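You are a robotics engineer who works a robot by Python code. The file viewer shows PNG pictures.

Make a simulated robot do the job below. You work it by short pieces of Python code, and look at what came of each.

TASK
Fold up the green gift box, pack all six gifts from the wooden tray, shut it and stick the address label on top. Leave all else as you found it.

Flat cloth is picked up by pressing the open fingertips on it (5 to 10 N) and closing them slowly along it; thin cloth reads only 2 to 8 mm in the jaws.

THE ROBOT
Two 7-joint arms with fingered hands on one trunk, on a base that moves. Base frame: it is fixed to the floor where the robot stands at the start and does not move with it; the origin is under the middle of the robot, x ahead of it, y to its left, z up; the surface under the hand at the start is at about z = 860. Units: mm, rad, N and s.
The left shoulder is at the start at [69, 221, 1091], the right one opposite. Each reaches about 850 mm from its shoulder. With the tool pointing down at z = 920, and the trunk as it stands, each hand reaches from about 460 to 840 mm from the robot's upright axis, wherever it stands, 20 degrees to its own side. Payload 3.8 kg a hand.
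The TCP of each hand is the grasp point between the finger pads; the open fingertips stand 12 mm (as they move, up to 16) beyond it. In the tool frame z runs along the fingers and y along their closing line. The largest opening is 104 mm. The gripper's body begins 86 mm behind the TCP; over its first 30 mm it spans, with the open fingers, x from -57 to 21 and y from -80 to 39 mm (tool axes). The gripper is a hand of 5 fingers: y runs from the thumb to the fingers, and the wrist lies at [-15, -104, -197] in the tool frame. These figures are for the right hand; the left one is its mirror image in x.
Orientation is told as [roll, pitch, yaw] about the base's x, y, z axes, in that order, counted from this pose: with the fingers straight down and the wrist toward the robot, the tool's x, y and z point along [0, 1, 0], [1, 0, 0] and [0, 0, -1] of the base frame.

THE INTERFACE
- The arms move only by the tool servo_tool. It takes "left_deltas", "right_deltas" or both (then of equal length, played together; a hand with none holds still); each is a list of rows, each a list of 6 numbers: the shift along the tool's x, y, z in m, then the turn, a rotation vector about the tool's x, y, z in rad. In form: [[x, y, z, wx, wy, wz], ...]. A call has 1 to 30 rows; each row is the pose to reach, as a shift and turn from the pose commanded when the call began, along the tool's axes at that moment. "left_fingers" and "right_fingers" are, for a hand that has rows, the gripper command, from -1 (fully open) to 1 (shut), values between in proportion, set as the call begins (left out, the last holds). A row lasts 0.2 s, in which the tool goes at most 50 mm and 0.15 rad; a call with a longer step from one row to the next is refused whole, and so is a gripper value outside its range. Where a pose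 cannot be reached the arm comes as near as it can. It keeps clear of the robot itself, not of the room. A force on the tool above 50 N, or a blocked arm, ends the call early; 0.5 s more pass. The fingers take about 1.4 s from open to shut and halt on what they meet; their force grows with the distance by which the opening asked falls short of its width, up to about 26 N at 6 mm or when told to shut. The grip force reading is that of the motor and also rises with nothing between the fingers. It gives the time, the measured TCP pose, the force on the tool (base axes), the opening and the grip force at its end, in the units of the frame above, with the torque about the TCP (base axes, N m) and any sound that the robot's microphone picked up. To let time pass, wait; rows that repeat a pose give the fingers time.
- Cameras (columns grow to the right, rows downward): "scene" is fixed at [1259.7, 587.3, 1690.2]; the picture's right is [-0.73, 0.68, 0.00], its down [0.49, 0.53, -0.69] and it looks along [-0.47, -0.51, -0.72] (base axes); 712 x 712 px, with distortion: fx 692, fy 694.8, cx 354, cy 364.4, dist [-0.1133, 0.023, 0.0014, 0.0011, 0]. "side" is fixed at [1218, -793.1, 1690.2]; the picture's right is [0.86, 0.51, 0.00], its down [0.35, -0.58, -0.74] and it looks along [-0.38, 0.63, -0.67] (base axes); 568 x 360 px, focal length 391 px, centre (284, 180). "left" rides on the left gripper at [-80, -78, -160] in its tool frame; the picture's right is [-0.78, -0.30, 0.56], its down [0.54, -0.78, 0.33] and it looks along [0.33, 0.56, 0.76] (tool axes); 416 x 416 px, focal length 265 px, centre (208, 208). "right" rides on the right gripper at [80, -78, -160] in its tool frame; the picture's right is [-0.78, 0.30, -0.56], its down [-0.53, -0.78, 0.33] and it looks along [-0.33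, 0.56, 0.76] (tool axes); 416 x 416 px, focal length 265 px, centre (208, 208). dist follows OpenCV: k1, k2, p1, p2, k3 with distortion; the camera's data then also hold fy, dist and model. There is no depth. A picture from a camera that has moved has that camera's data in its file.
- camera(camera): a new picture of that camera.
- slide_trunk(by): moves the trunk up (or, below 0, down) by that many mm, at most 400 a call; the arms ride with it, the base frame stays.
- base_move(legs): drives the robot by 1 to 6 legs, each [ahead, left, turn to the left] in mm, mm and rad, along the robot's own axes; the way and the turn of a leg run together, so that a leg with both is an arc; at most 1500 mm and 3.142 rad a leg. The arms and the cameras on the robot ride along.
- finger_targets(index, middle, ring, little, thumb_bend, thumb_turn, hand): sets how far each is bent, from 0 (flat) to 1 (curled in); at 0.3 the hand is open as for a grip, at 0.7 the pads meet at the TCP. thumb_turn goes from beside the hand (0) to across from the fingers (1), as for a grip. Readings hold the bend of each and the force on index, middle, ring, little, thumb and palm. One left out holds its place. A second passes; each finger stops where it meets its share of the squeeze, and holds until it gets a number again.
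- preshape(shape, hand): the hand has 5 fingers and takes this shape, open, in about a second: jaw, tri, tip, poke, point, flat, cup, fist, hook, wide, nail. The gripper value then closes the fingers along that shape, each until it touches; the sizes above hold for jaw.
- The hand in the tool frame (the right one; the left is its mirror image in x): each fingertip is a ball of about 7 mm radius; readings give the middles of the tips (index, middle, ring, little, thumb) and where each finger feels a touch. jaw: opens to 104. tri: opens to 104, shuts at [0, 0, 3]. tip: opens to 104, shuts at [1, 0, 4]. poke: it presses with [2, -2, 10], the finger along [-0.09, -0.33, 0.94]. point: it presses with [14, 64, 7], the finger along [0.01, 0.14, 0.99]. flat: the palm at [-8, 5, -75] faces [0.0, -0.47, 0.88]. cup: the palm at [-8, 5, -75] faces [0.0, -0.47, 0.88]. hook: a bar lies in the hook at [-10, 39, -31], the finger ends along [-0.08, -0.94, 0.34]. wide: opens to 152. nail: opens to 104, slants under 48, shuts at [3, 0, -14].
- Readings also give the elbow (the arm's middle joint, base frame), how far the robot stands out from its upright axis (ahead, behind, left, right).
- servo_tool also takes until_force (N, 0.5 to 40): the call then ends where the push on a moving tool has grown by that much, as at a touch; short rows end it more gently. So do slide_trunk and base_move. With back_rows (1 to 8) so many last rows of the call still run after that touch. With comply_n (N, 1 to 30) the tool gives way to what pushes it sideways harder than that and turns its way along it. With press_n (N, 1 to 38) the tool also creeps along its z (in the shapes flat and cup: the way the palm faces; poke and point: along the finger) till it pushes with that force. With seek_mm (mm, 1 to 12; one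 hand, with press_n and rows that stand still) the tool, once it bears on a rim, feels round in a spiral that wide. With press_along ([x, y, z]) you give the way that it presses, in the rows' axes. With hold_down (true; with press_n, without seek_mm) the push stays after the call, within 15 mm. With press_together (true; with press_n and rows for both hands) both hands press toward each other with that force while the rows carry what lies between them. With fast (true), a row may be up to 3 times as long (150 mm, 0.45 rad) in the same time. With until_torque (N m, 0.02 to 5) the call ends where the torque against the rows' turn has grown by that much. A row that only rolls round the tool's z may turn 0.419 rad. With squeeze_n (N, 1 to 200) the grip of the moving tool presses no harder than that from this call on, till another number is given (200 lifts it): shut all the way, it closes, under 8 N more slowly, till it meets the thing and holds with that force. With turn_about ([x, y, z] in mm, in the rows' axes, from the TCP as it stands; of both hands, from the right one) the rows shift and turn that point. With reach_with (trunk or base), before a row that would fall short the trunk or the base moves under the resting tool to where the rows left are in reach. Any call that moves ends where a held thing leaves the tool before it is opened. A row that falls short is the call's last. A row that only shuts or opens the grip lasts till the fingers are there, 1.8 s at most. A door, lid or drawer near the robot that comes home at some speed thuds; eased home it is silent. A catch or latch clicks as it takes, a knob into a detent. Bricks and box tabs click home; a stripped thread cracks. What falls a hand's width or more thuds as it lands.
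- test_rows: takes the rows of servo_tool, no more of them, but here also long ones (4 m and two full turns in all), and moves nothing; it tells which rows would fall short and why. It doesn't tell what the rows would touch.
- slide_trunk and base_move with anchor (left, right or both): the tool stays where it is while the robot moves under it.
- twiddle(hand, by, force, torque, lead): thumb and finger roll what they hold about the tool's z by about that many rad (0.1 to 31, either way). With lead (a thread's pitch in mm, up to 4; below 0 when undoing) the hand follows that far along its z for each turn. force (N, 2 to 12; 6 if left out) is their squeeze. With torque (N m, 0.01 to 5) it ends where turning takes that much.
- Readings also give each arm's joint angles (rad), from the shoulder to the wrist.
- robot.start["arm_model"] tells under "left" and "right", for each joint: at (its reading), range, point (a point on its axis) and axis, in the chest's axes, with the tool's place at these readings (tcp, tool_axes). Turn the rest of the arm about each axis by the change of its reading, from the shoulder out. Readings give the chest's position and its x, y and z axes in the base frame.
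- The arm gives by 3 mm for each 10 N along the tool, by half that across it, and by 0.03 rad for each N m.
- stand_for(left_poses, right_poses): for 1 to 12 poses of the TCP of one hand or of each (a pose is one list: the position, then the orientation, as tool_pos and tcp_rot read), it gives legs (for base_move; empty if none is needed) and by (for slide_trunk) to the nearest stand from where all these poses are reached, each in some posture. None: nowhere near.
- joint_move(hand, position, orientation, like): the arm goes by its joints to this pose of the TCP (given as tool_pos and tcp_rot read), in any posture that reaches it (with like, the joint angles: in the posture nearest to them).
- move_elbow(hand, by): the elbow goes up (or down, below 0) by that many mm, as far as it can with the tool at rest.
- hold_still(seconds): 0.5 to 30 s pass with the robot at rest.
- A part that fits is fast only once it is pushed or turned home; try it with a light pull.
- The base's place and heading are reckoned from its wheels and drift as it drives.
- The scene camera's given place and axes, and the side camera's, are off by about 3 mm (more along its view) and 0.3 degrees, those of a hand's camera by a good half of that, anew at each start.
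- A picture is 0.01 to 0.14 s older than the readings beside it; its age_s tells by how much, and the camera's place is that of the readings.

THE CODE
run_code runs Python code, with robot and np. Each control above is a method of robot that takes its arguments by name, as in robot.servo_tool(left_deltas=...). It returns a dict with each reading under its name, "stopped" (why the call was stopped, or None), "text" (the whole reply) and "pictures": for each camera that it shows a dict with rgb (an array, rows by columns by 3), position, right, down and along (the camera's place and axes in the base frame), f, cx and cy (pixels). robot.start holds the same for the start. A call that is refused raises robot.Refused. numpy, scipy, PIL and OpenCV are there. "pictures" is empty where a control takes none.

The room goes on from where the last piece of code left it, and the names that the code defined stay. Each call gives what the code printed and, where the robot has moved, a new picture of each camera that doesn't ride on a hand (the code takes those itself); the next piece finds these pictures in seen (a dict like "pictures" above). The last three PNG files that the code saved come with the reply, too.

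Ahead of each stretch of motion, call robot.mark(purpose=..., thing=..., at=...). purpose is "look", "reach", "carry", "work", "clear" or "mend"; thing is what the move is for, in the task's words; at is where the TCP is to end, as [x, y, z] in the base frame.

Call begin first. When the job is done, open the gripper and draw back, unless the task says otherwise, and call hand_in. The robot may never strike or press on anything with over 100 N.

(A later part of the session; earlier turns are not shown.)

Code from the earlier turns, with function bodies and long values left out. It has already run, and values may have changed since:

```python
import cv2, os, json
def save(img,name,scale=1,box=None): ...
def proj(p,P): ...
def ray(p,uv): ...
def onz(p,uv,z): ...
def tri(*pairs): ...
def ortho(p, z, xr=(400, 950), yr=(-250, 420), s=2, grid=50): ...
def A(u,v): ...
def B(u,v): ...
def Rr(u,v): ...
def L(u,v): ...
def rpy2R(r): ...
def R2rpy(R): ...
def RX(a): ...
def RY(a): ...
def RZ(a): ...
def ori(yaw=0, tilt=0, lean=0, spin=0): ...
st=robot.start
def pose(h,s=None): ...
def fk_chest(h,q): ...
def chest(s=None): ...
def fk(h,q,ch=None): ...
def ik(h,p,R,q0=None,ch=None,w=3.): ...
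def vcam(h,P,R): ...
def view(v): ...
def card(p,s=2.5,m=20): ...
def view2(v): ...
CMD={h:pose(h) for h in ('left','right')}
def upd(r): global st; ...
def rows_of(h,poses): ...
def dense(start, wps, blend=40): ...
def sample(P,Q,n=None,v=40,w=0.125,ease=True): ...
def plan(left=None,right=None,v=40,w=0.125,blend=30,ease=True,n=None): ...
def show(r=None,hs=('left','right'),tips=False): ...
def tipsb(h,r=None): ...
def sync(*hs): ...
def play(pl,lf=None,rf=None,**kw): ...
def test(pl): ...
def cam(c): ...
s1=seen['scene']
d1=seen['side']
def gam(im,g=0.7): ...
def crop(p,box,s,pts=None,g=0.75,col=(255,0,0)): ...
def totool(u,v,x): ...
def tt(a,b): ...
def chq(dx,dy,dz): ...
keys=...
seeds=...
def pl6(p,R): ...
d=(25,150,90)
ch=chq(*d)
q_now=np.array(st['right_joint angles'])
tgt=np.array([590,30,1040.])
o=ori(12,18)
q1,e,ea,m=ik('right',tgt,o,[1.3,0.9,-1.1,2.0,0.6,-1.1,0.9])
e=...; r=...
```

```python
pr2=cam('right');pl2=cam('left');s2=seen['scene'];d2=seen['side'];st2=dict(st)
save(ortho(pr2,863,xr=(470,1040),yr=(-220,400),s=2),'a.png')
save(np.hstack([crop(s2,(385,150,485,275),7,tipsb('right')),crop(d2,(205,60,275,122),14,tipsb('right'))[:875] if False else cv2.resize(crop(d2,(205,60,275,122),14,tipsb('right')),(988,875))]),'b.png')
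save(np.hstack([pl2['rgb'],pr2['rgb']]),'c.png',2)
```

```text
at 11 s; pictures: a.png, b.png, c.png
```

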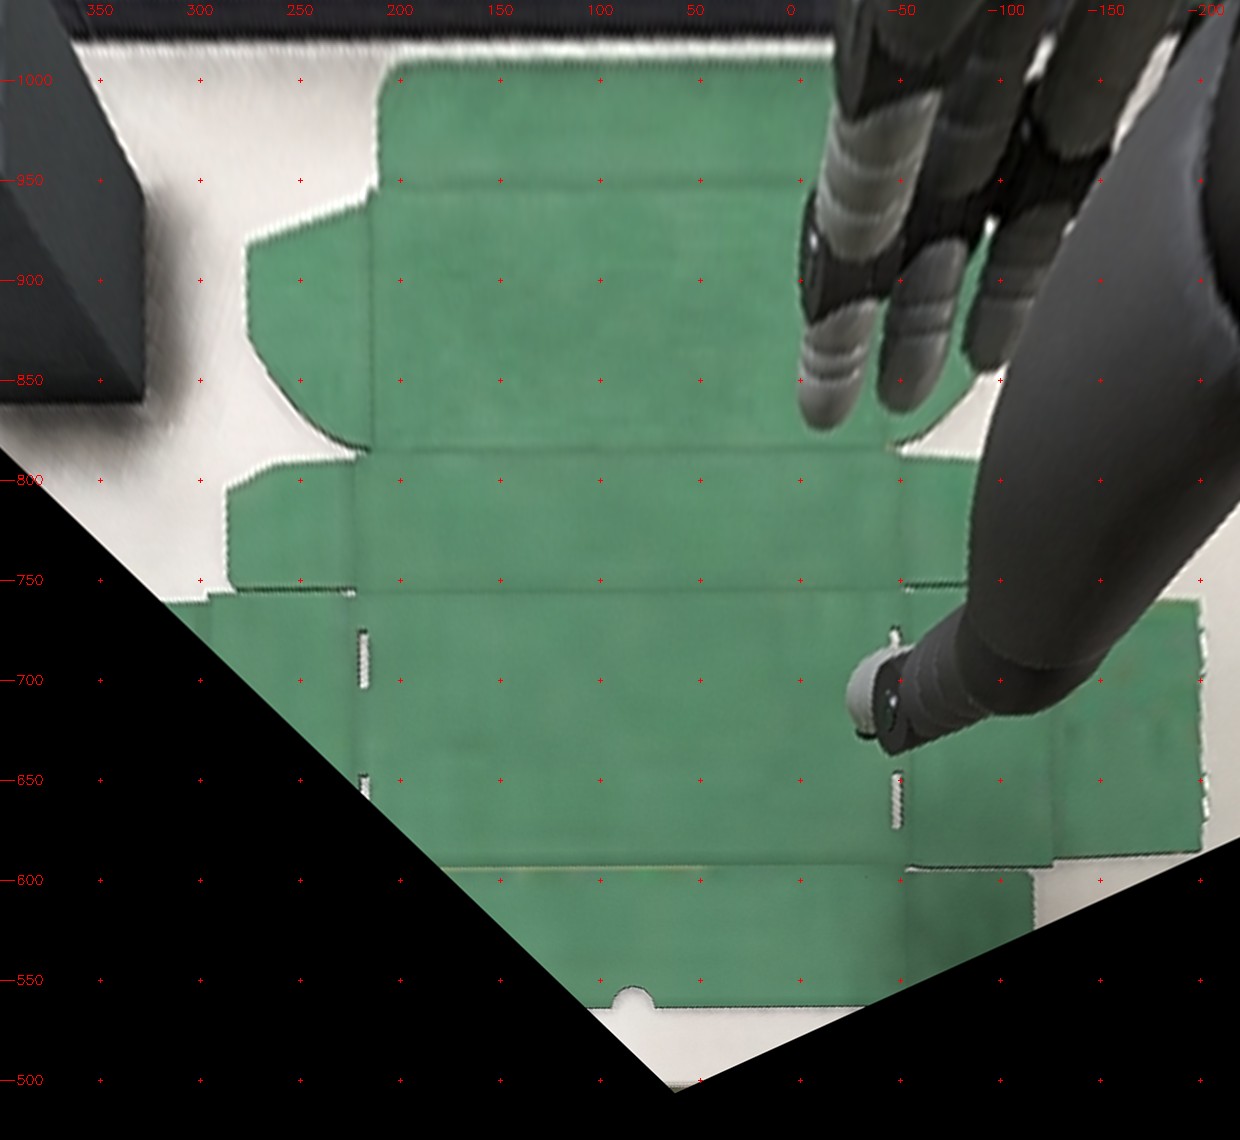

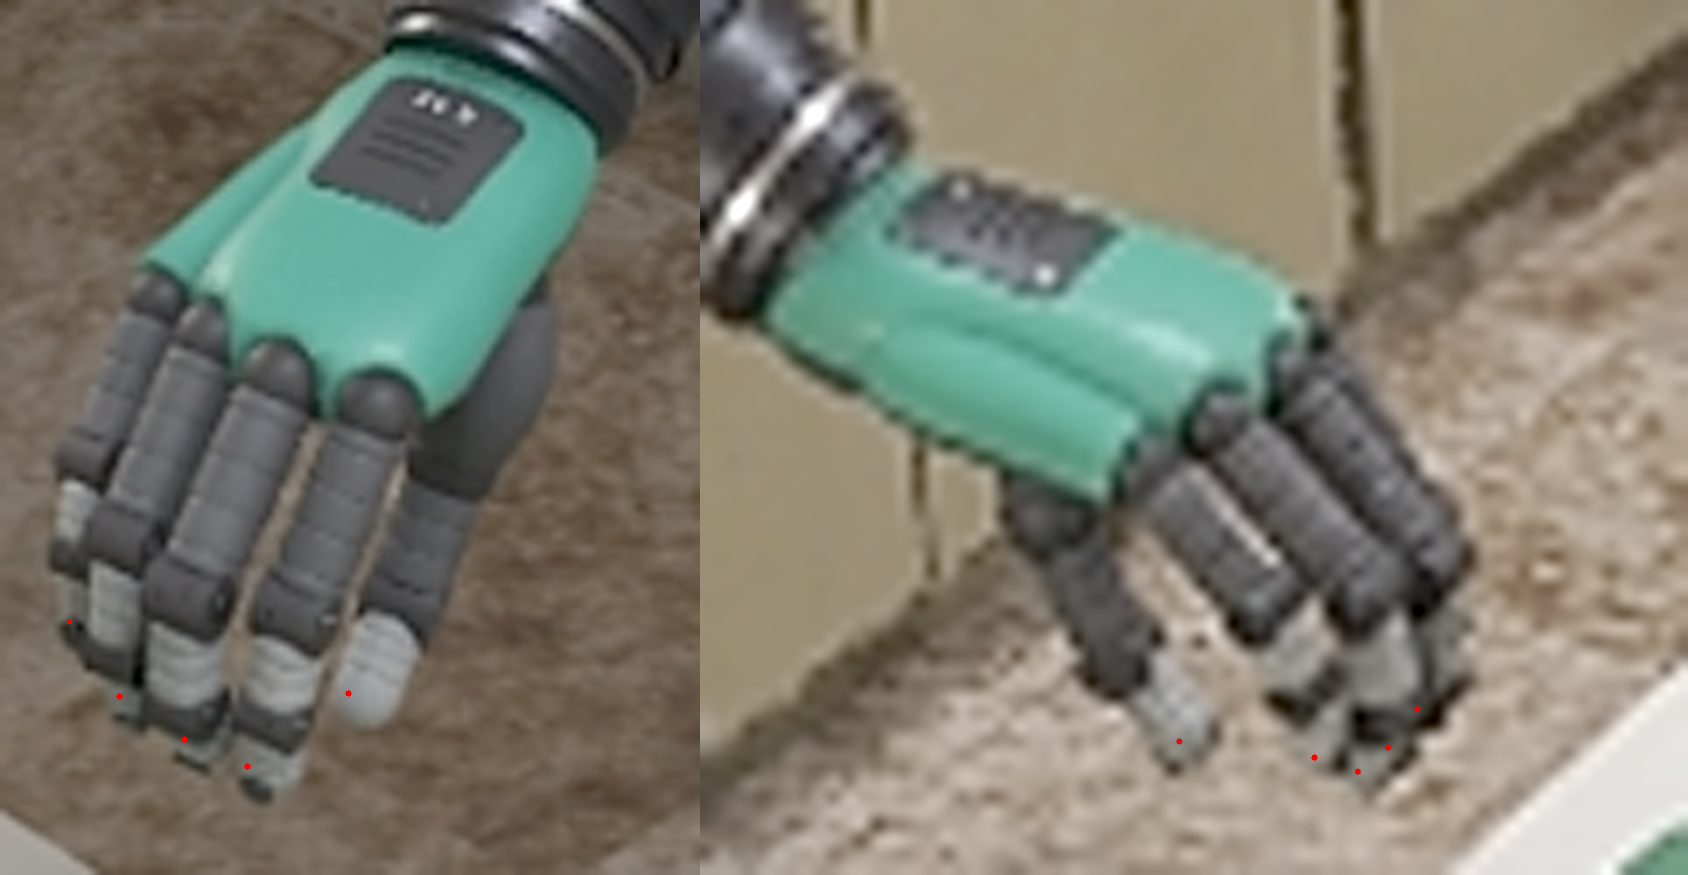

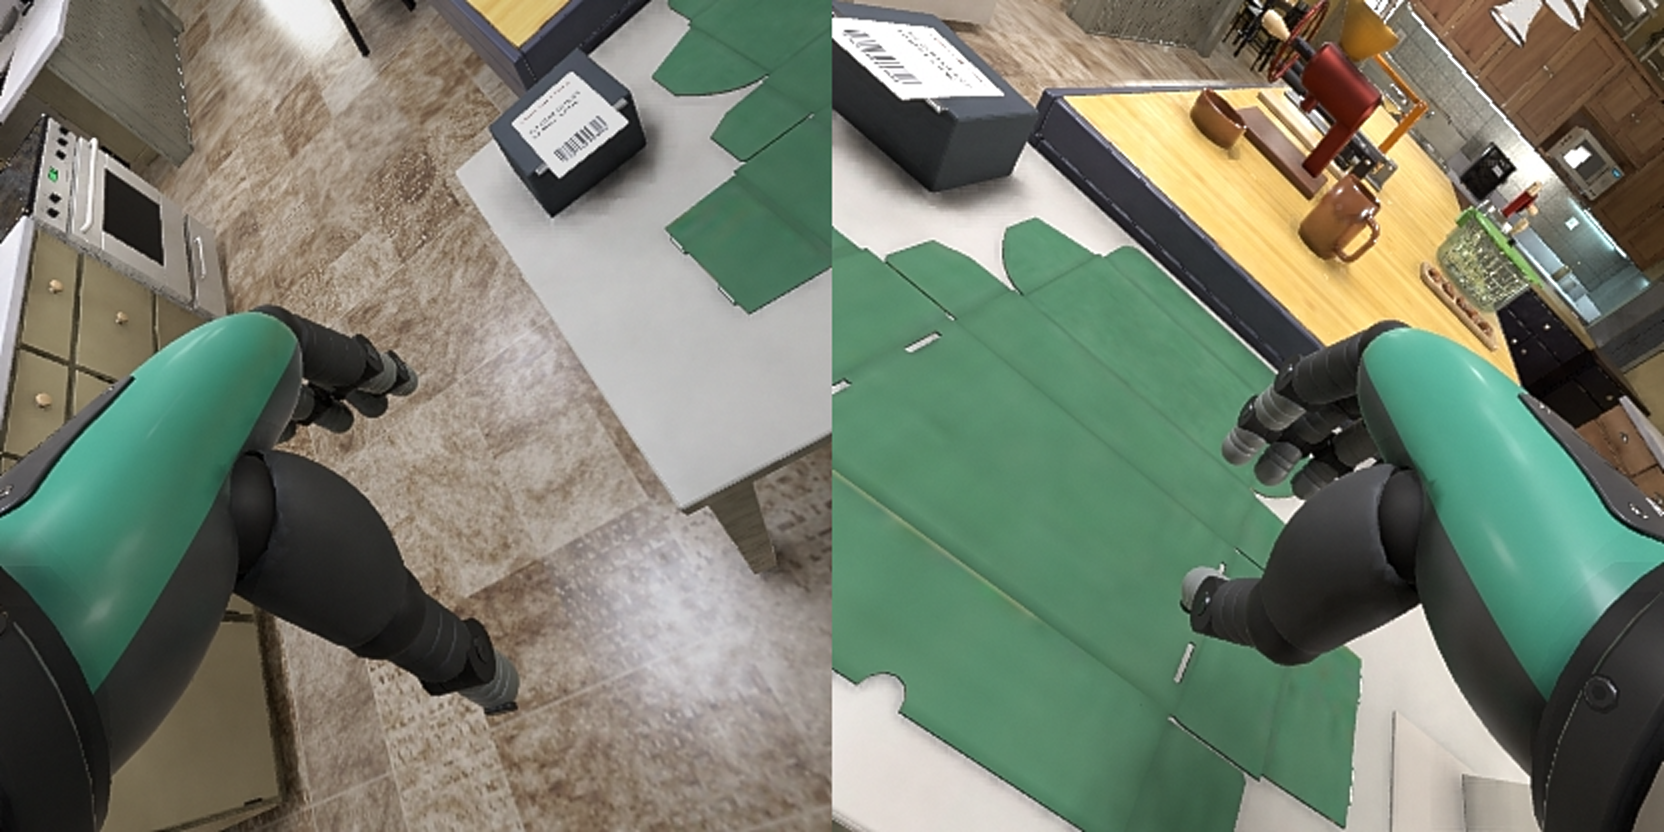

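```python
r=upd(robot.finger_targets(hand='right',index=0.6,middle=0.6,ring=0.62,little=0.7,thumb_bend=0.3,thumb_turn=0.0))
show(hs=['right'],tips=True);print(r['right_fingertips'],r['right_shape'])
s3=cam('scene');d3=cam('side');pr3=cam('right')
save(np.hstack([crop(s3,(385,150,505,275),7,tipsb('right')),cv2.resize(crop(d3,(205,60,275,122),14,tipsb('right')),(988,875))]),'b.png');save(pr3['rgb'],'c.png',2)
```

```text
t 12.3 stopped None | sound []
  right pos [589.4, 29.9, 1040.2] rot [0.0, -0.316, 0.21] F [-0.2, -0.3, -0.2] w 75.8 ff [0.0, 0.1, 0.0, 0.1, 0.0, 0.1] q [ 1.22  0.88 -1.05  2.04  0.66 -1.19  0.89] elb [ 252. -279. 1115.]
    bend [0.6, 0.6, 0.62, 0.7, 0.33, 0.68] tips(base) [[608.3, 39.6, 1043.1], [612.1, 23.7, 1042.0], [612.2, 7.1, 1045.3], [603.3, -10.9, 1054.8], [521.9, 62.1, 1028.1]]
[[5.5, 20.4, 3.6], [-10.8, 20.4, 4.8], [-27.1, 18.3, 0.6], [-42.8, 9.4, -12.3], [45.6, -60.1, -6.9]] fingers
at 12 s; pictures: scene, side, b.png, c.png
```

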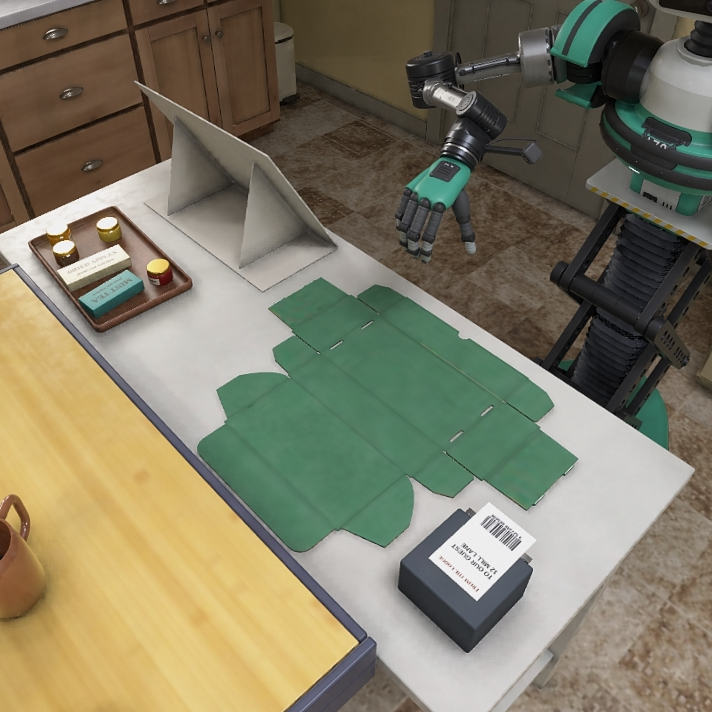

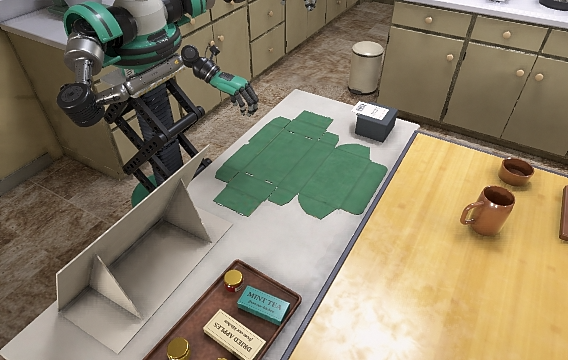

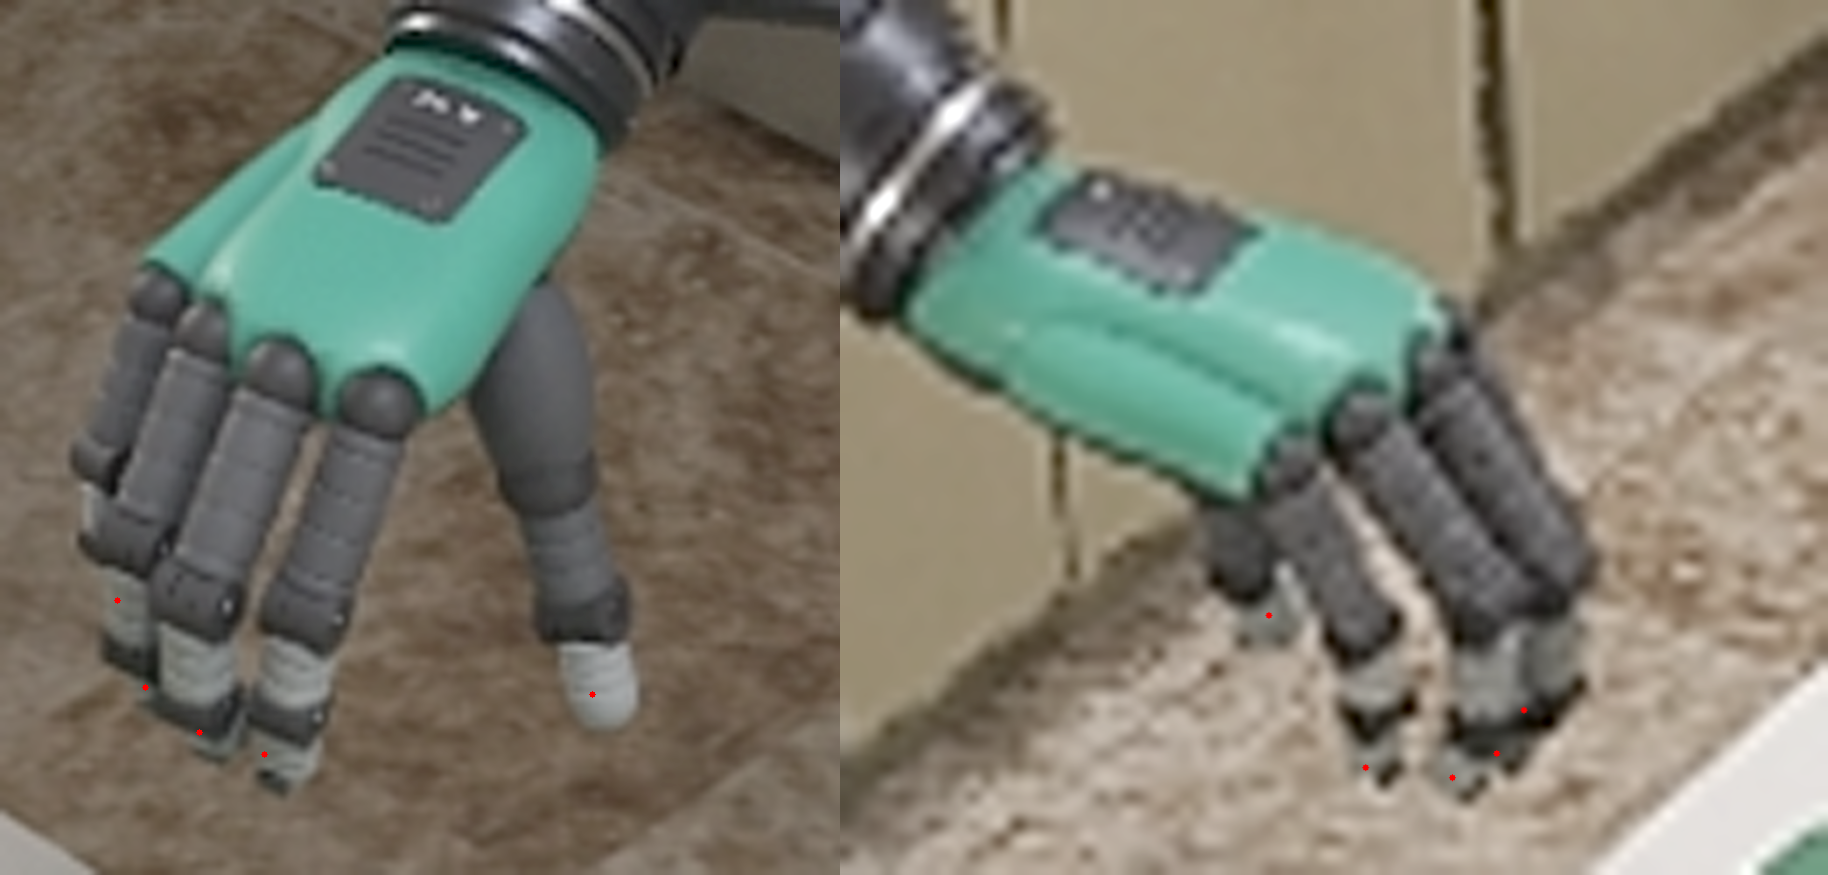

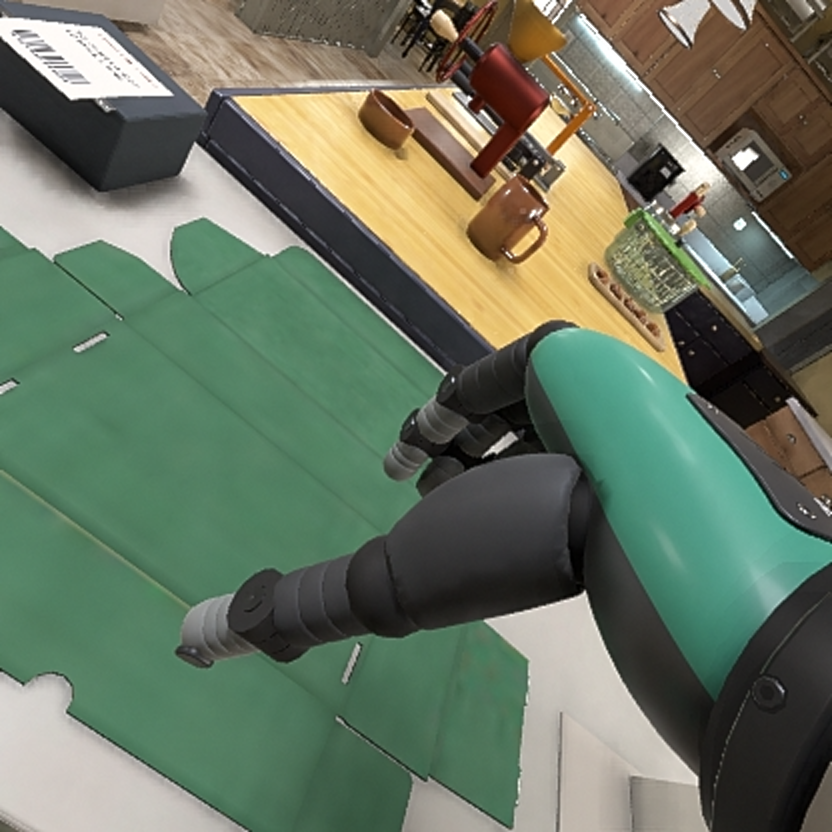

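```python
r=robot.camera(camera='right');print([k for k in r]);print(r['text'][:1500])
pr3=r['pictures']['right'];save(pr3['rgb'],'c.png',2)
r=robot.test_rows(right_deltas=[[0,0,0.001,0,0,0]]);print(r['text'])
```

```text
['stopped', 'text', 'taken', 'pictures']
taken
every row is in reach
right fingertips at the last pose, as now bent (base frame): [[609.0, 40.0, 1041.0], [612.0, 24.0, 1041.0], [613.0, 7.0, 1045.0], [605.0, -11.0, 1054.0], [523.0, 63.0, 1027.0]]
at 12 s; pictures: scene, side, c.png
```

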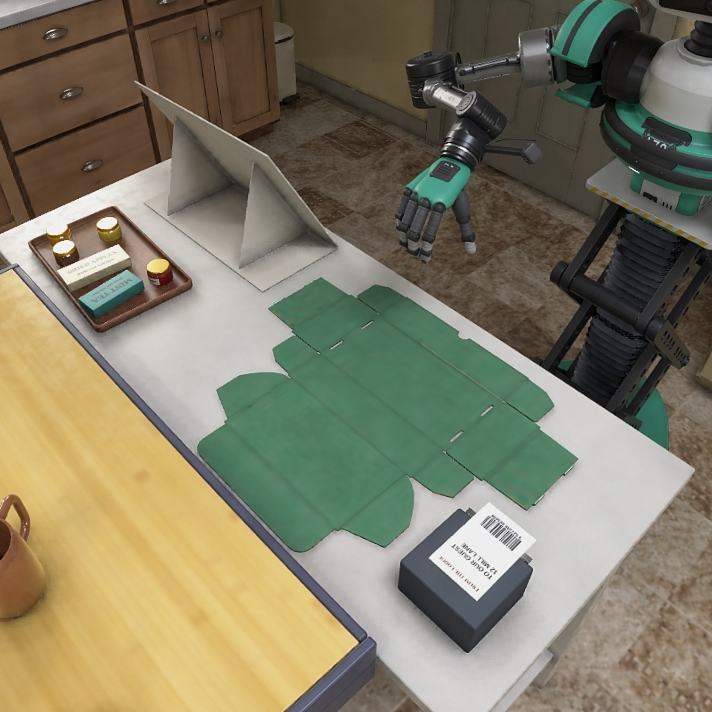

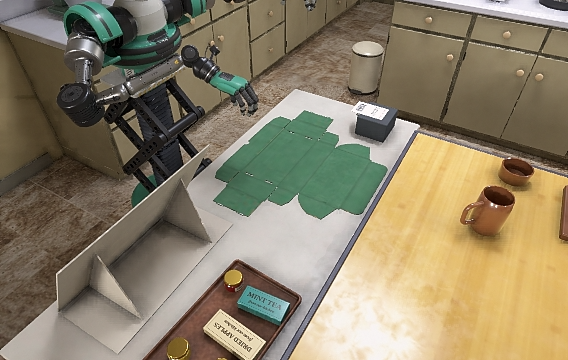

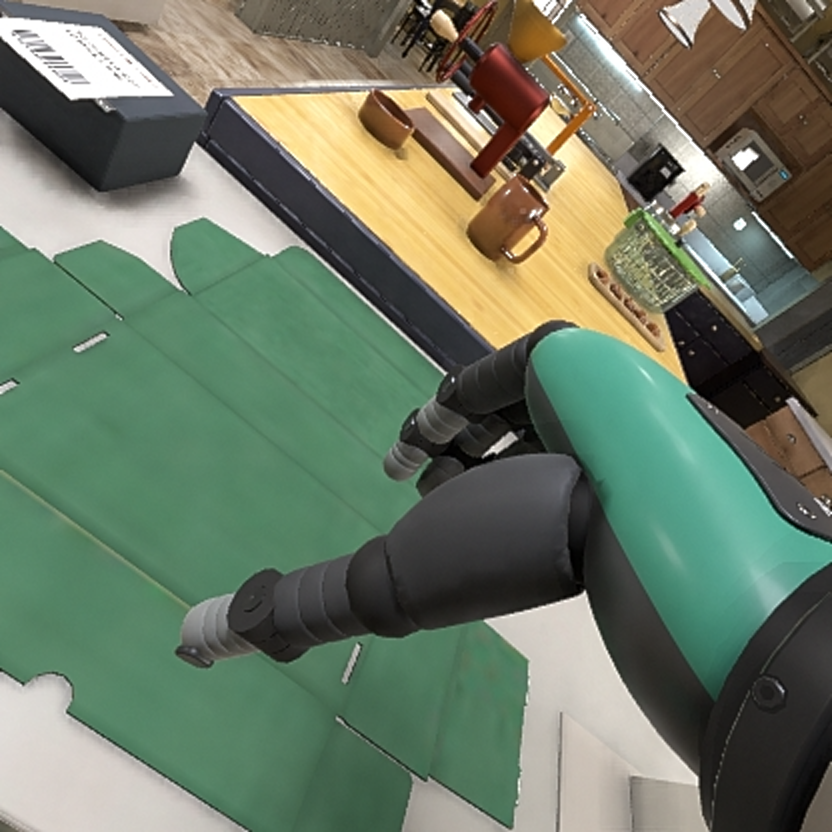

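```python
def tcp_for(pt_tool,pt_base,R): return np.asarray(pt_base,float)-R@np.asarray(pt_tool,float)
T=np.array(st['right_fingertips']);mid=(T[0]+T[1])/2
best=None
for tilt in np.arange(3,10,.25):
    for lean in np.arange(-6,6,.25):
        z=(T@ori(5,tilt,lean).T)[:,2];e=np.ptp(z[[0,1,4]])
        if best is None or e<best[0]:best=(e,tilt,lean,z)
print(best)
Rd=ori(5,7,-1.5);print((T@Rd.T).round(1))
Pd=tcp_for(mid,[778,18,863+7+3],Rd);print(Pd)
RL=ori(-35,35);thL=np.array([0,-36.,2.5])
PL=tcp_for(thL,[378,280,842],RL);print(PL)
pl=plan(right=[(Pd+[-35,2,55],Rd),(Pd,Rd)],left=[([425,420,1010],ori(-25,22)),(PL,RL)],blend=40)
r=test(pl)
print(ik('right',Pd,Rd),ik('left',PL,RL))
```

```text
(np.float64(0.06782253823145235), np.float64(5.5), np.float64(-4.0), array([-2.01, -2.06,  3.04, 16.1 , -2.08]))
[[ 20.1   7.3  -1.2]
 [ 21.7  -9.   -2. ]
 [ 20.5 -25.4   2.3]
 [ 11.5 -41.6  14.5]
 [-64.2  40.1  -1.7]]
[757.08  18.87 874.61]
[400.98 263.91 864.7 ]
13 rows: left hand would fall short: row 7, 8, 9, 10 (row 7: joint 4 at its end (1 is at the shoulder); short by 10.0 mm and 0.017 rad; another posture of the arm reaches the last pose; with reach_with the robot looks for a place from which the rows are in reach)
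left fingertips at the last pose, as now bent (base frame): [[439.0, 231.0, 896.0], [450.0, 245.0, 895.0], [459.0, 259.0, 899.0], [456.0, 279.0, 913.0], [364.0, 291.0, 829.0]]
right fingertips at the last pose, as now bent (base frame): [[777.0, 27.0, 872.0], [778.0, 10.0, 872.0], [777.0, -6.0, 877.0], [769.0, -23.0, 888.0], [693.0, 59.0, 872.0]]
(array([ 1.26,  0.31, -1.16,  0.87,  0.7 , -0.84,  0.55]), np.float64(0.0015244976211105385), np.float64(5.700545144612506e-06), 0.6778520650016316) (array([-0.49,  0.67, -0.14,  2.37,  0.61, -0.36, -0.17]), np.float64(0.0008445224199695324), np.float64(8.017942406773034e-06), 0.11027901336524559)
at 12 s; pictures: scene, side
```

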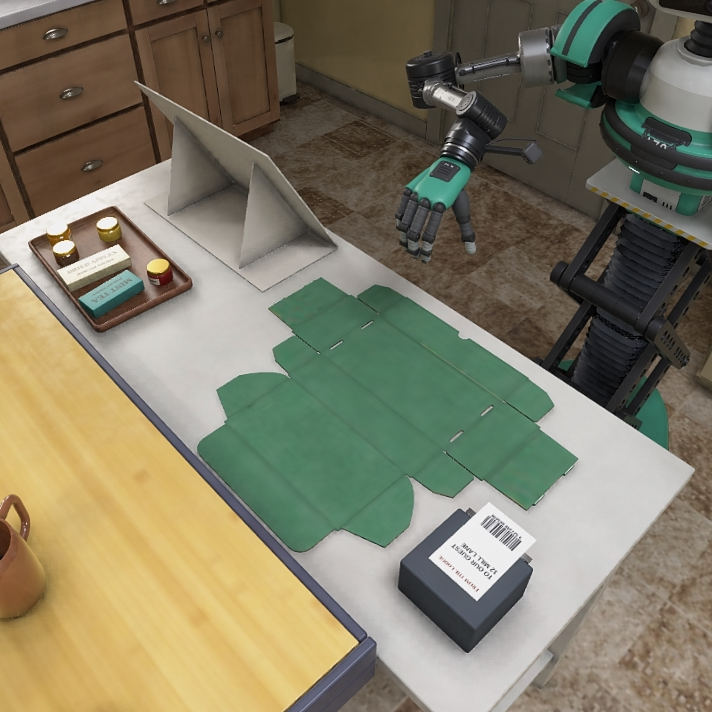

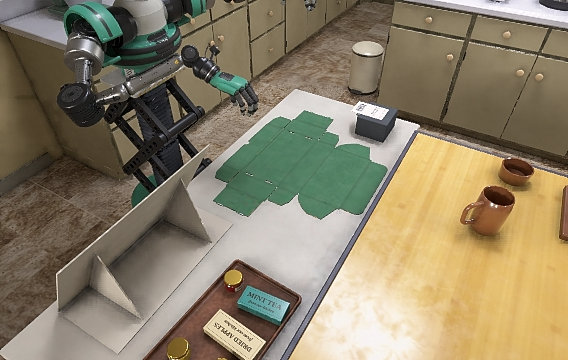

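```python
PL=tcp_for(thL,[380,280,846],RL)
pl=plan(right=[(Pd+[-35,2,55],Rd),(Pd,Rd)],left=[([420,400,950],ori(-28,12)),(PL,RL)],blend=50)
r=test(pl)
if 'every row' in r['text']:
    robot.mark(purpose='reach',thing='green gift box',at=list(map(float,Pd)))
    r=play(pl,lf=-0.1);show(tips=True)
    pL=cam('left');save(pL['rgb'],'c.png',2)
```

```text
13 rows: every row is in reach
left fingertips at the last pose, as now bent (base frame): [[441.0, 231.0, 900.0], [452.0, 245.0, 899.0], [461.0, 259.0, 903.0], [458.0, 279.0, 917.0], [366.0, 291.0, 833.0]]
right fingertips at the last pose, as now bent (base frame): [[777.0, 27.0, 872.0], [778.0, 10.0, 872.0], [777.0, -6.0, 877.0], [769.0, -23.0, 888.0], [693.0, 59.0, 872.0]]
t 15.4 stopped None | sound []
  left pos [404.4, 264.1, 867.3] rot [0.008, -0.614, -0.606] F [-0.6, 1.4, -0.3] w 56.1 ff [0.1, 0.0, 0.0, 0.0, 0.0, 0.0] q [-0.52  0.4  -0.05  2.38  0.85 -0.52 -0.58] elb [-67. 487. 953.]
    bend [0.48, 0.48, 0.48, 0.48, 0.49, 1.0] tips(base) [[426.3, 242.5, 883.6], [435.9, 255.4, 884.5], [444.1, 269.5, 888.5], [448.1, 285.0, 899.8], [381.9, 279.6, 844.0]]
  right pos [758.2, 18.5, 873.6] rot [-0.029, -0.118, 0.092] F [1.2, -0.5, -0.1] w 125.7 ff [0.0, 0.1, 0.0, 0.1, 0.1, 0.0] q [ 1.27  0.31 -1.19  0.87  0.72 -0.84  0.56] elb [ 332. -132. 1093.]
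    bend [0.6, 0.6, 0.62, 0.68, 0.34, 0.03] tips(base) [[778.3, 25.8, 872.3], [779.9, 9.5, 871.5], [778.8, -6.8, 875.9], [771.2, -21.1, 888.5], [711.4, 124.5, 946.2]]
at 15 s; pictures: scene, side, c.png
```

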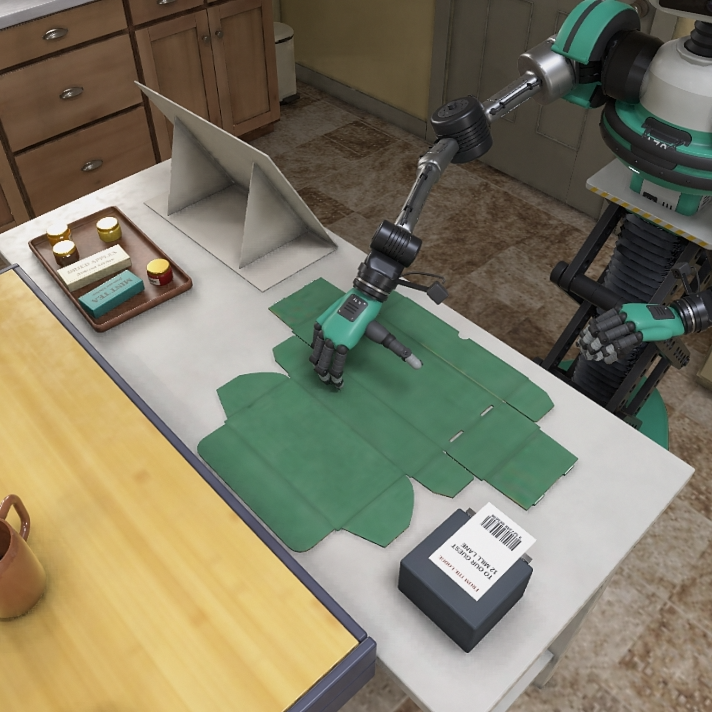

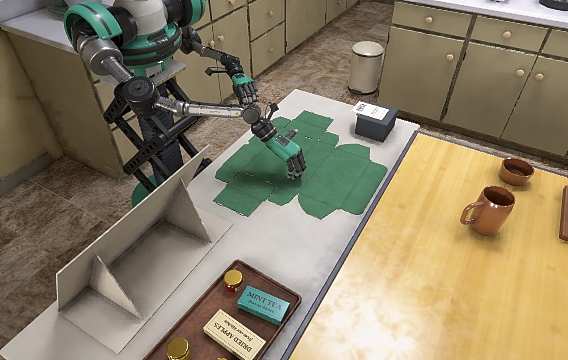

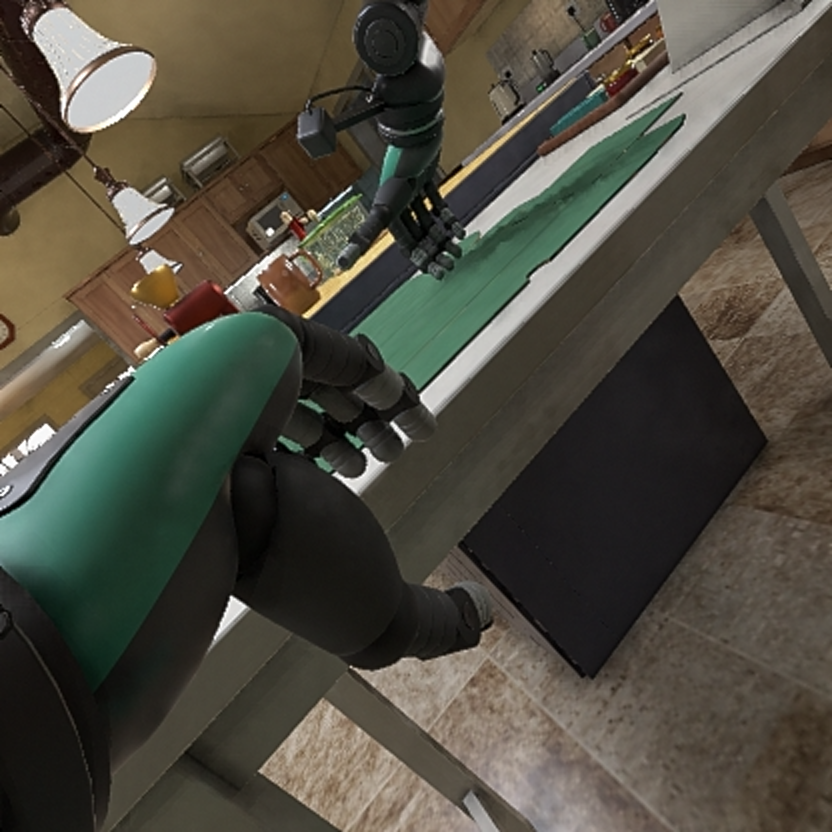

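```python
P,R=CMD['right']
pl=plan(right=[(P+[-80,24,0],R),(P+[-128,70,0],R)],v=14,blend=25)
pl['right']=[(P,R)]*4+pl['right']
robot.mark(purpose='work',thing='green gift box',at=list(map(float,P+[-128,70,-4])))
r=play(pl,press_n=7,press_along=list(map(float,R.T@[0,0,-1.])),hold_down=True);show(tips=True);print(r['text'][-900:])
s=cam('scene');save(ortho(s,863,xr=(380,1040),yr=(-220,500),s=1.6),'a.png');pL=cam('left');pR=cam('right');save(np.hstack([pL['rgb'],pR['rgb']]),'c.png',2)
```

```text
t 19.1 stopped None | sound []
  left pos [403.8, 264.7, 867.4] rot [0.008, -0.614, -0.606] F [0.1, 0.2, 0.2] w 56.1 ff [0.0, 0.0, 0.0, 0.1, 0.0, 0.2] q [-0.52  0.4  -0.05  2.38  0.85 -0.52 -0.58] elb [-67. 487. 953.]
    bend [0.48, 0.48, 0.48, 0.48, 0.49, 1.0] tips(base) [[425.7, 243.1, 883.7], [435.3, 256.0, 884.6], [443.5, 270.1, 888.6], [447.5, 285.6, 899.9], [381.3, 280.2, 844.1]]
  right pos [632.2, 87.2, 871.9] rot [-0.024, -0.132, 0.086] F [2.8, -2.9, 7.5] w 124.8 ff [8.0, 0.0, 0.0, 0.1, 0.0, 0.1] q [ 1.09  0.51 -1.21  1.57  0.43 -1.16  0.99] elb [ 292. -186. 1051.]
    bend [0.62, 0.6, 0.62, 0.68, 0.34, 0.03] tips(base) [[650.5, 93.9, 871.5], [653.9, 78.1, 870.1], [652.6, 61.8, 874.4], [644.8, 47.4, 886.7], [584.9, 193.0, 944.5]]
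ht_tcp_rot: [-0.024, -0.132, 0.086]
right_ft_force: [2.8, -2.9, 7.5]
right_still pressing with: 7
right_ft_torque: [0.06, -0.17, -0.03]
right_grip_width: 124.8
right_grip_force: 4.4
right_shape: fingers
right_bend: [0.62, 0.6, 0.62, 0.68, 0.34, 0.03]
right_finger forces: [8.0, 0.0, 0.0, 0.1, 0.0, 0.1]
right_fingertips: [[5.2, 18.6, 2.7], [-10.8, 20.4, 4.8], [-27.1, 18.3, 0.6], [-41.0, 11.0, -12.5], [107.6, -28.1, -79.6]]
right_touch: [[10.1, 19.1, 11.2], -, -, -, -]
right_joint angles: [1.089, 0.506, -1.206, 1.573, 0.428, -1.161, 0.986]
right_elbow: [291.7, -186.1, 1050.6]
right joints allow a turn about the tool's z of: [1.745, -1.92]
trunk travel left (down, up): [-264.0, 193.0]
robot x, y, heading: [27.4, 151.8, -0.003]
stands out: [661.0, 346.0, 400.0, 414.0]
chest position: [24.3, 152.1, 1193.9]
chest axes: [[0.9953, -0.0036, -0.097], [0.0036, 1.0, 0.0002], [0.097, -0.0006, 0.9953]]
at 19 s; pictures: scene, side, a.png, c.png
```

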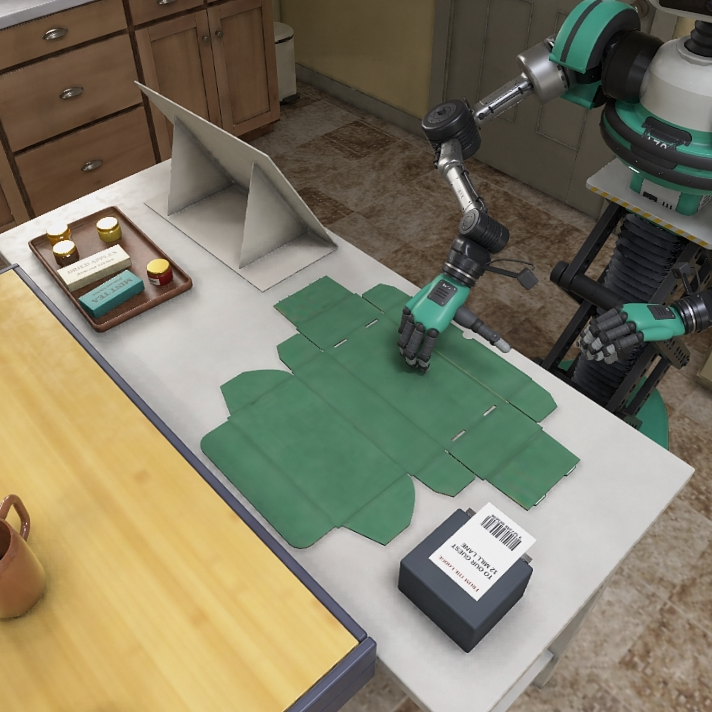

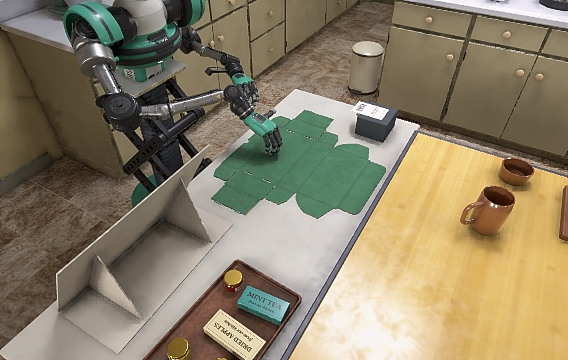

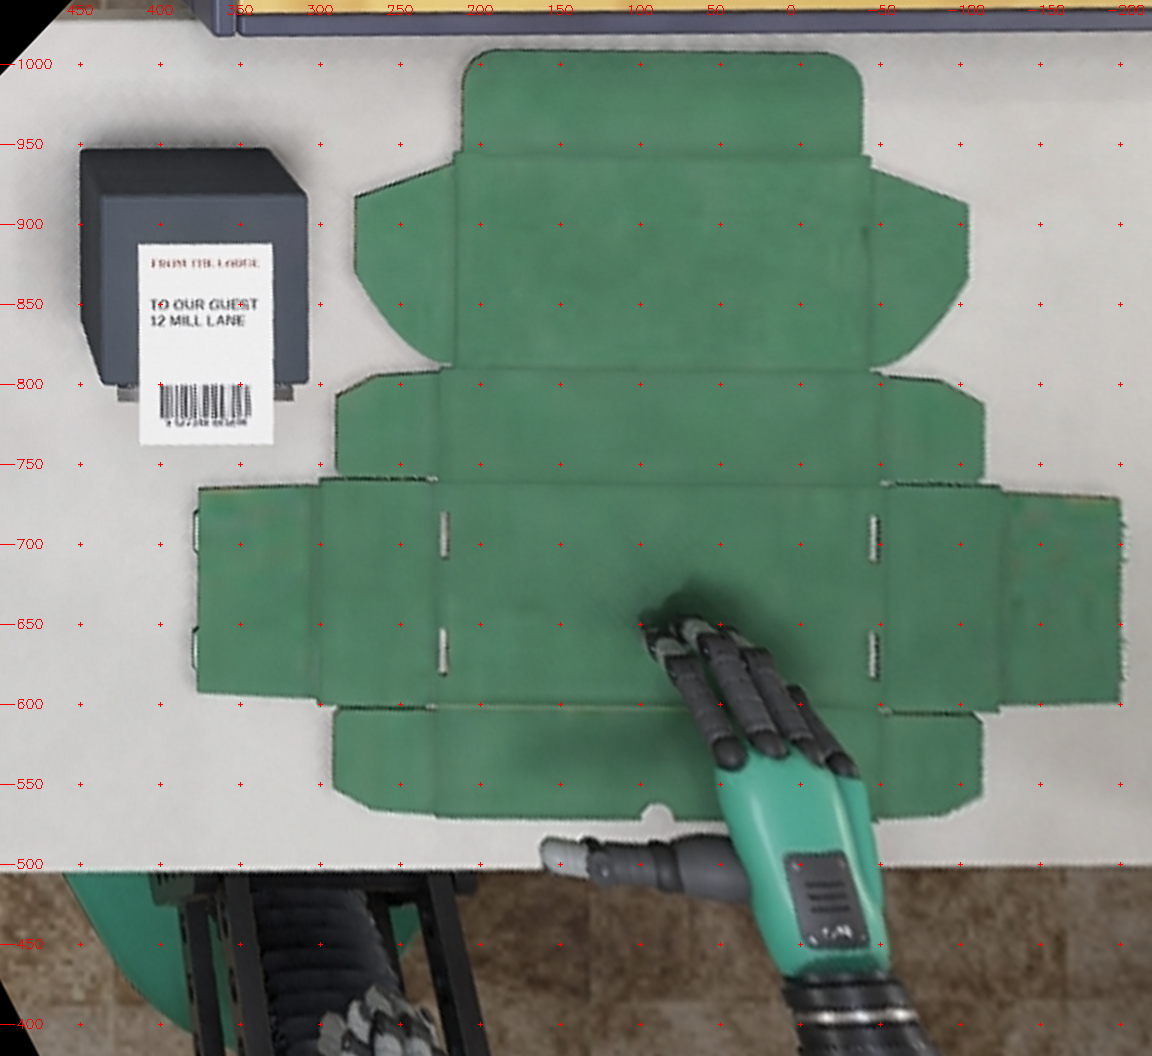

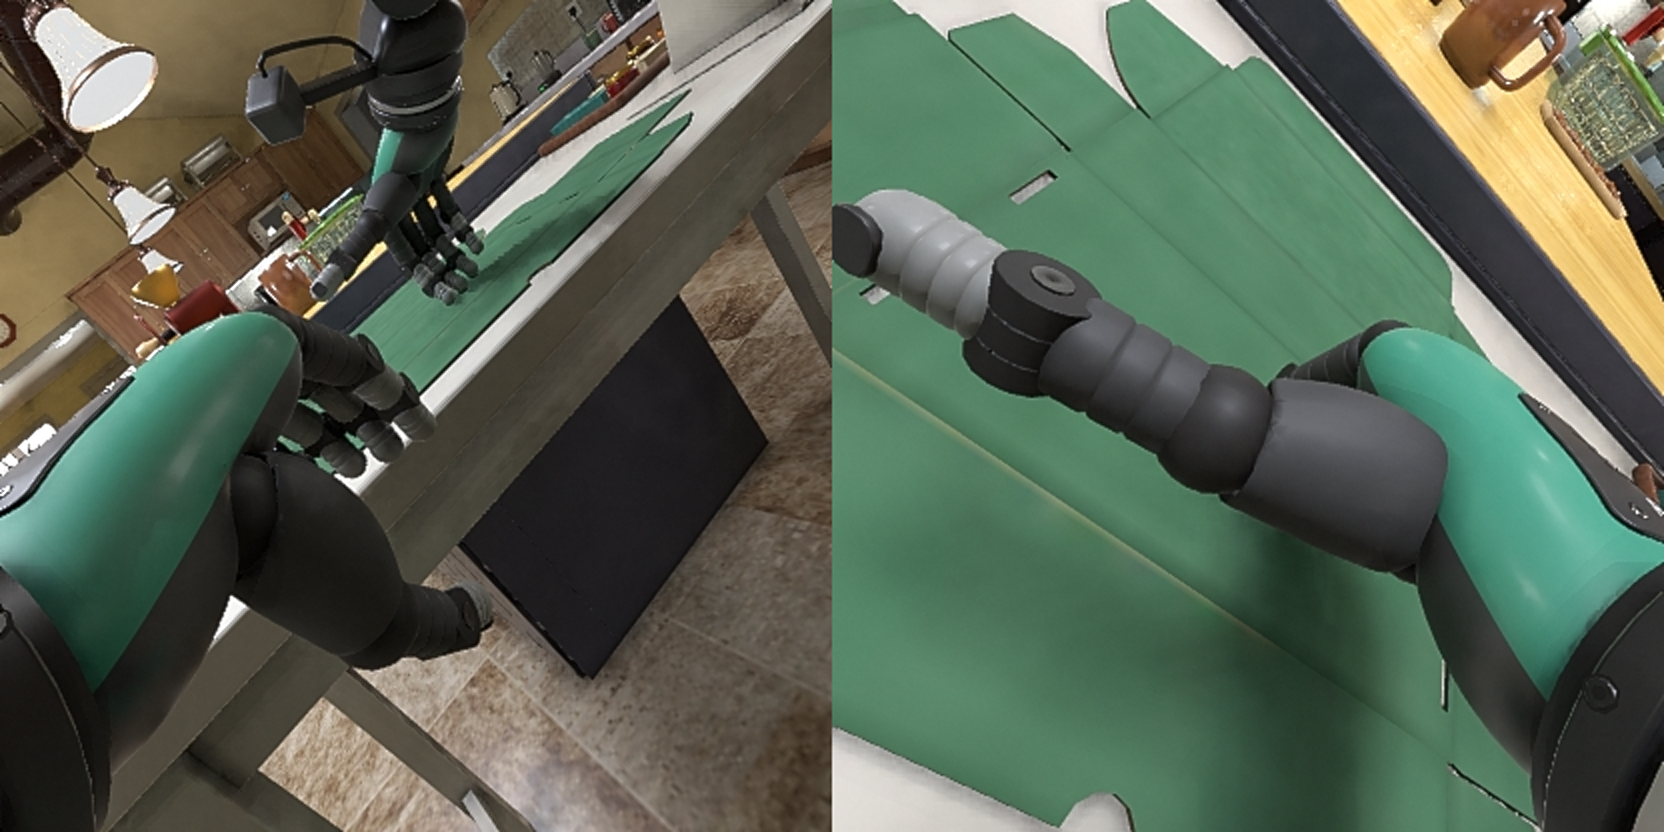

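```python
P,R=pose('right');print('touch pt',P+R@np.array([10.1,19.1,11.2]))
sync('right')
Rd=ori(5,16,0)
Pd=tcp_for([-2.5,76,-1],[772,18,863+7+12],Rd);print(Pd)
pl=plan(right=[(P+[8,-5,32],ori(5,10,0)),(Pd+[0,0,8],Rd)],v=30,blend=25)
robot.mark(purpose='mend',thing='green gift box',at=list(map(float,Pd)))
r=play(pl)
r=upd(robot.finger_targets(hand='right',index=0.22,middle=0.22,ring=0.22,little=0.3))
show(hs=['right'],tips=True);print(r['right_fingertips'])
```

```text
touch pt [651.72  98.75 863.07]
[699.28  14.15 860.09]
t 22.2 stopped None | sound []
  right pos [697.6, 15.2, 862.4] rot [-0.004, -0.263, 0.096] F [-0.5, 0.9, -0.3] w 143.4 ff [0.0, 0.0, 0.1, 0.1, 0.0, 0.0] q [ 1.06  0.58 -1.15  1.4   0.41 -0.85  0.88] elb [ 283. -210. 1051.]
    bend [0.28, 0.23, 0.24, 0.29, 0.34, 0.03] tips(base) [[758.8, 26.5, 878.8], [767.6, 11.6, 878.5], [765.6, -6.3, 883.1], [751.9, -23.0, 896.3], [639.8, 118.0, 931.5]]
[[5.4, 64.1, 0.3], [-10.3, 71.1, 2.5], [-27.9, 68.8, -2.8], [-43.3, 57.5, -19.5], [107.6, -28.1, -79.6]]
at 22 s; pictures: scene, side
```

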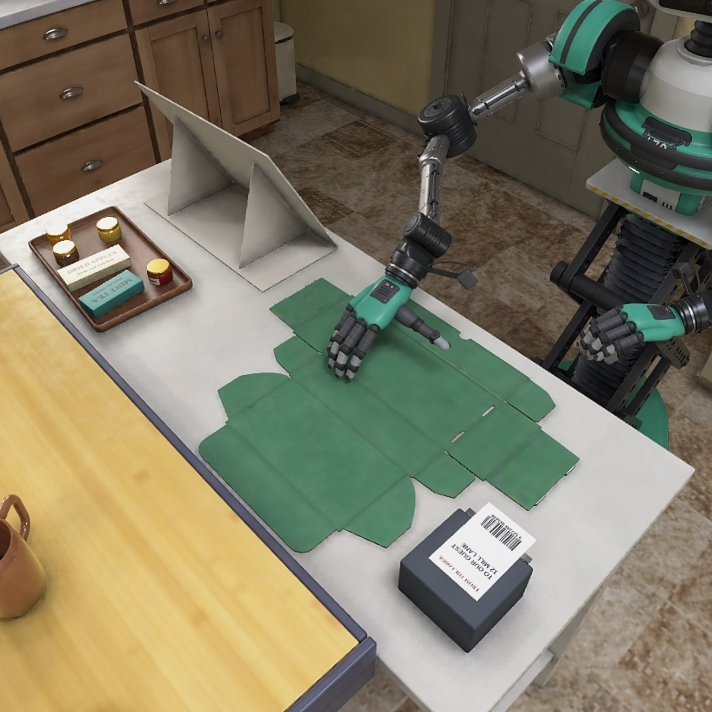

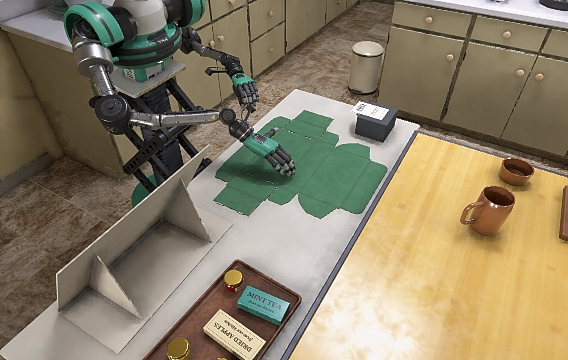

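```python
sync('right')
Rd=ori(5,23,0)
Pd=tcp_for([-2.5,72,0],[778,18,863+7+4],Rd)
pl=plan(right=[(Pd,Rd)],n=3,ease=False);pl['right']+=[(Pd,Rd)]*3
robot.mark(purpose='reach',thing='green gift box',at=list(map(float,Pd)))
r=play(pl,press_n=6,press_along=list(map(float,CMD['right'][1].T@[0,0,-1.])),hold_down=True);show(hs=['right'],tips=True)
def touches(h):
    P,R=pose(h);t=st.get(h+'_touch');out=[]
    print('touch raw',t)
    if isinstance(t,(list,tuple)):
        for i,x in enumerate(t[:5]):
            if x is not None and not isinstance(x,str): print('  finger',i,'base',(P+R@np.array(x)).round(1),'from tip (tool)',(np.array(x)-np.array(st[h+'_fingertips'][i])).round(1),'d',round(float(np.linalg.norm(np.array(x)-np.array(st[h+'_fingertips'][i]))),1))
touches('right');print(st['right_fingertips'])
s=cam('scene');save(ortho(s,863,xr=(380,1040),yr=(-220,500),s=1.6),'a.png')
```

```text
t 23.9 stopped None | sound []
  right pos [711.9, 14.5, 839.4] rot [-0.003, -0.42, 0.087] F [-1.4, -0.4, 6.2] w 146.0 ff [0.1, 5.7, 0.0, 0.0, 0.0, 0.1] q [ 0.96  0.55 -1.12  1.34  0.11 -0.69  1.06] elb [ 274. -197. 1028.]
    bend [0.22, 0.22, 0.22, 0.29, 0.34, 0.03] tips(base) [[774.4, 26.7, 869.5], [778.8, 9.8, 867.1], [777.8, -7.6, 871.7], [760.0, -24.7, 880.8], [644.8, 116.9, 900.3]]
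touch raw [None, [-10.5, 70.0, 6.0], None, None, None]
  finger 1 base [778.9   9.8 862.5] from tip (tool) [ 0.  -1.8  4.2] d 4.6
[[6.7, 70.1, -1.7], [-10.5, 71.8, 1.8], [-27.8, 71.4, -3.4], [-43.3, 57.5, -19.5], [107.6, -28.1, -79.6]]
at 24 s; pictures: scene, side, a.png
```

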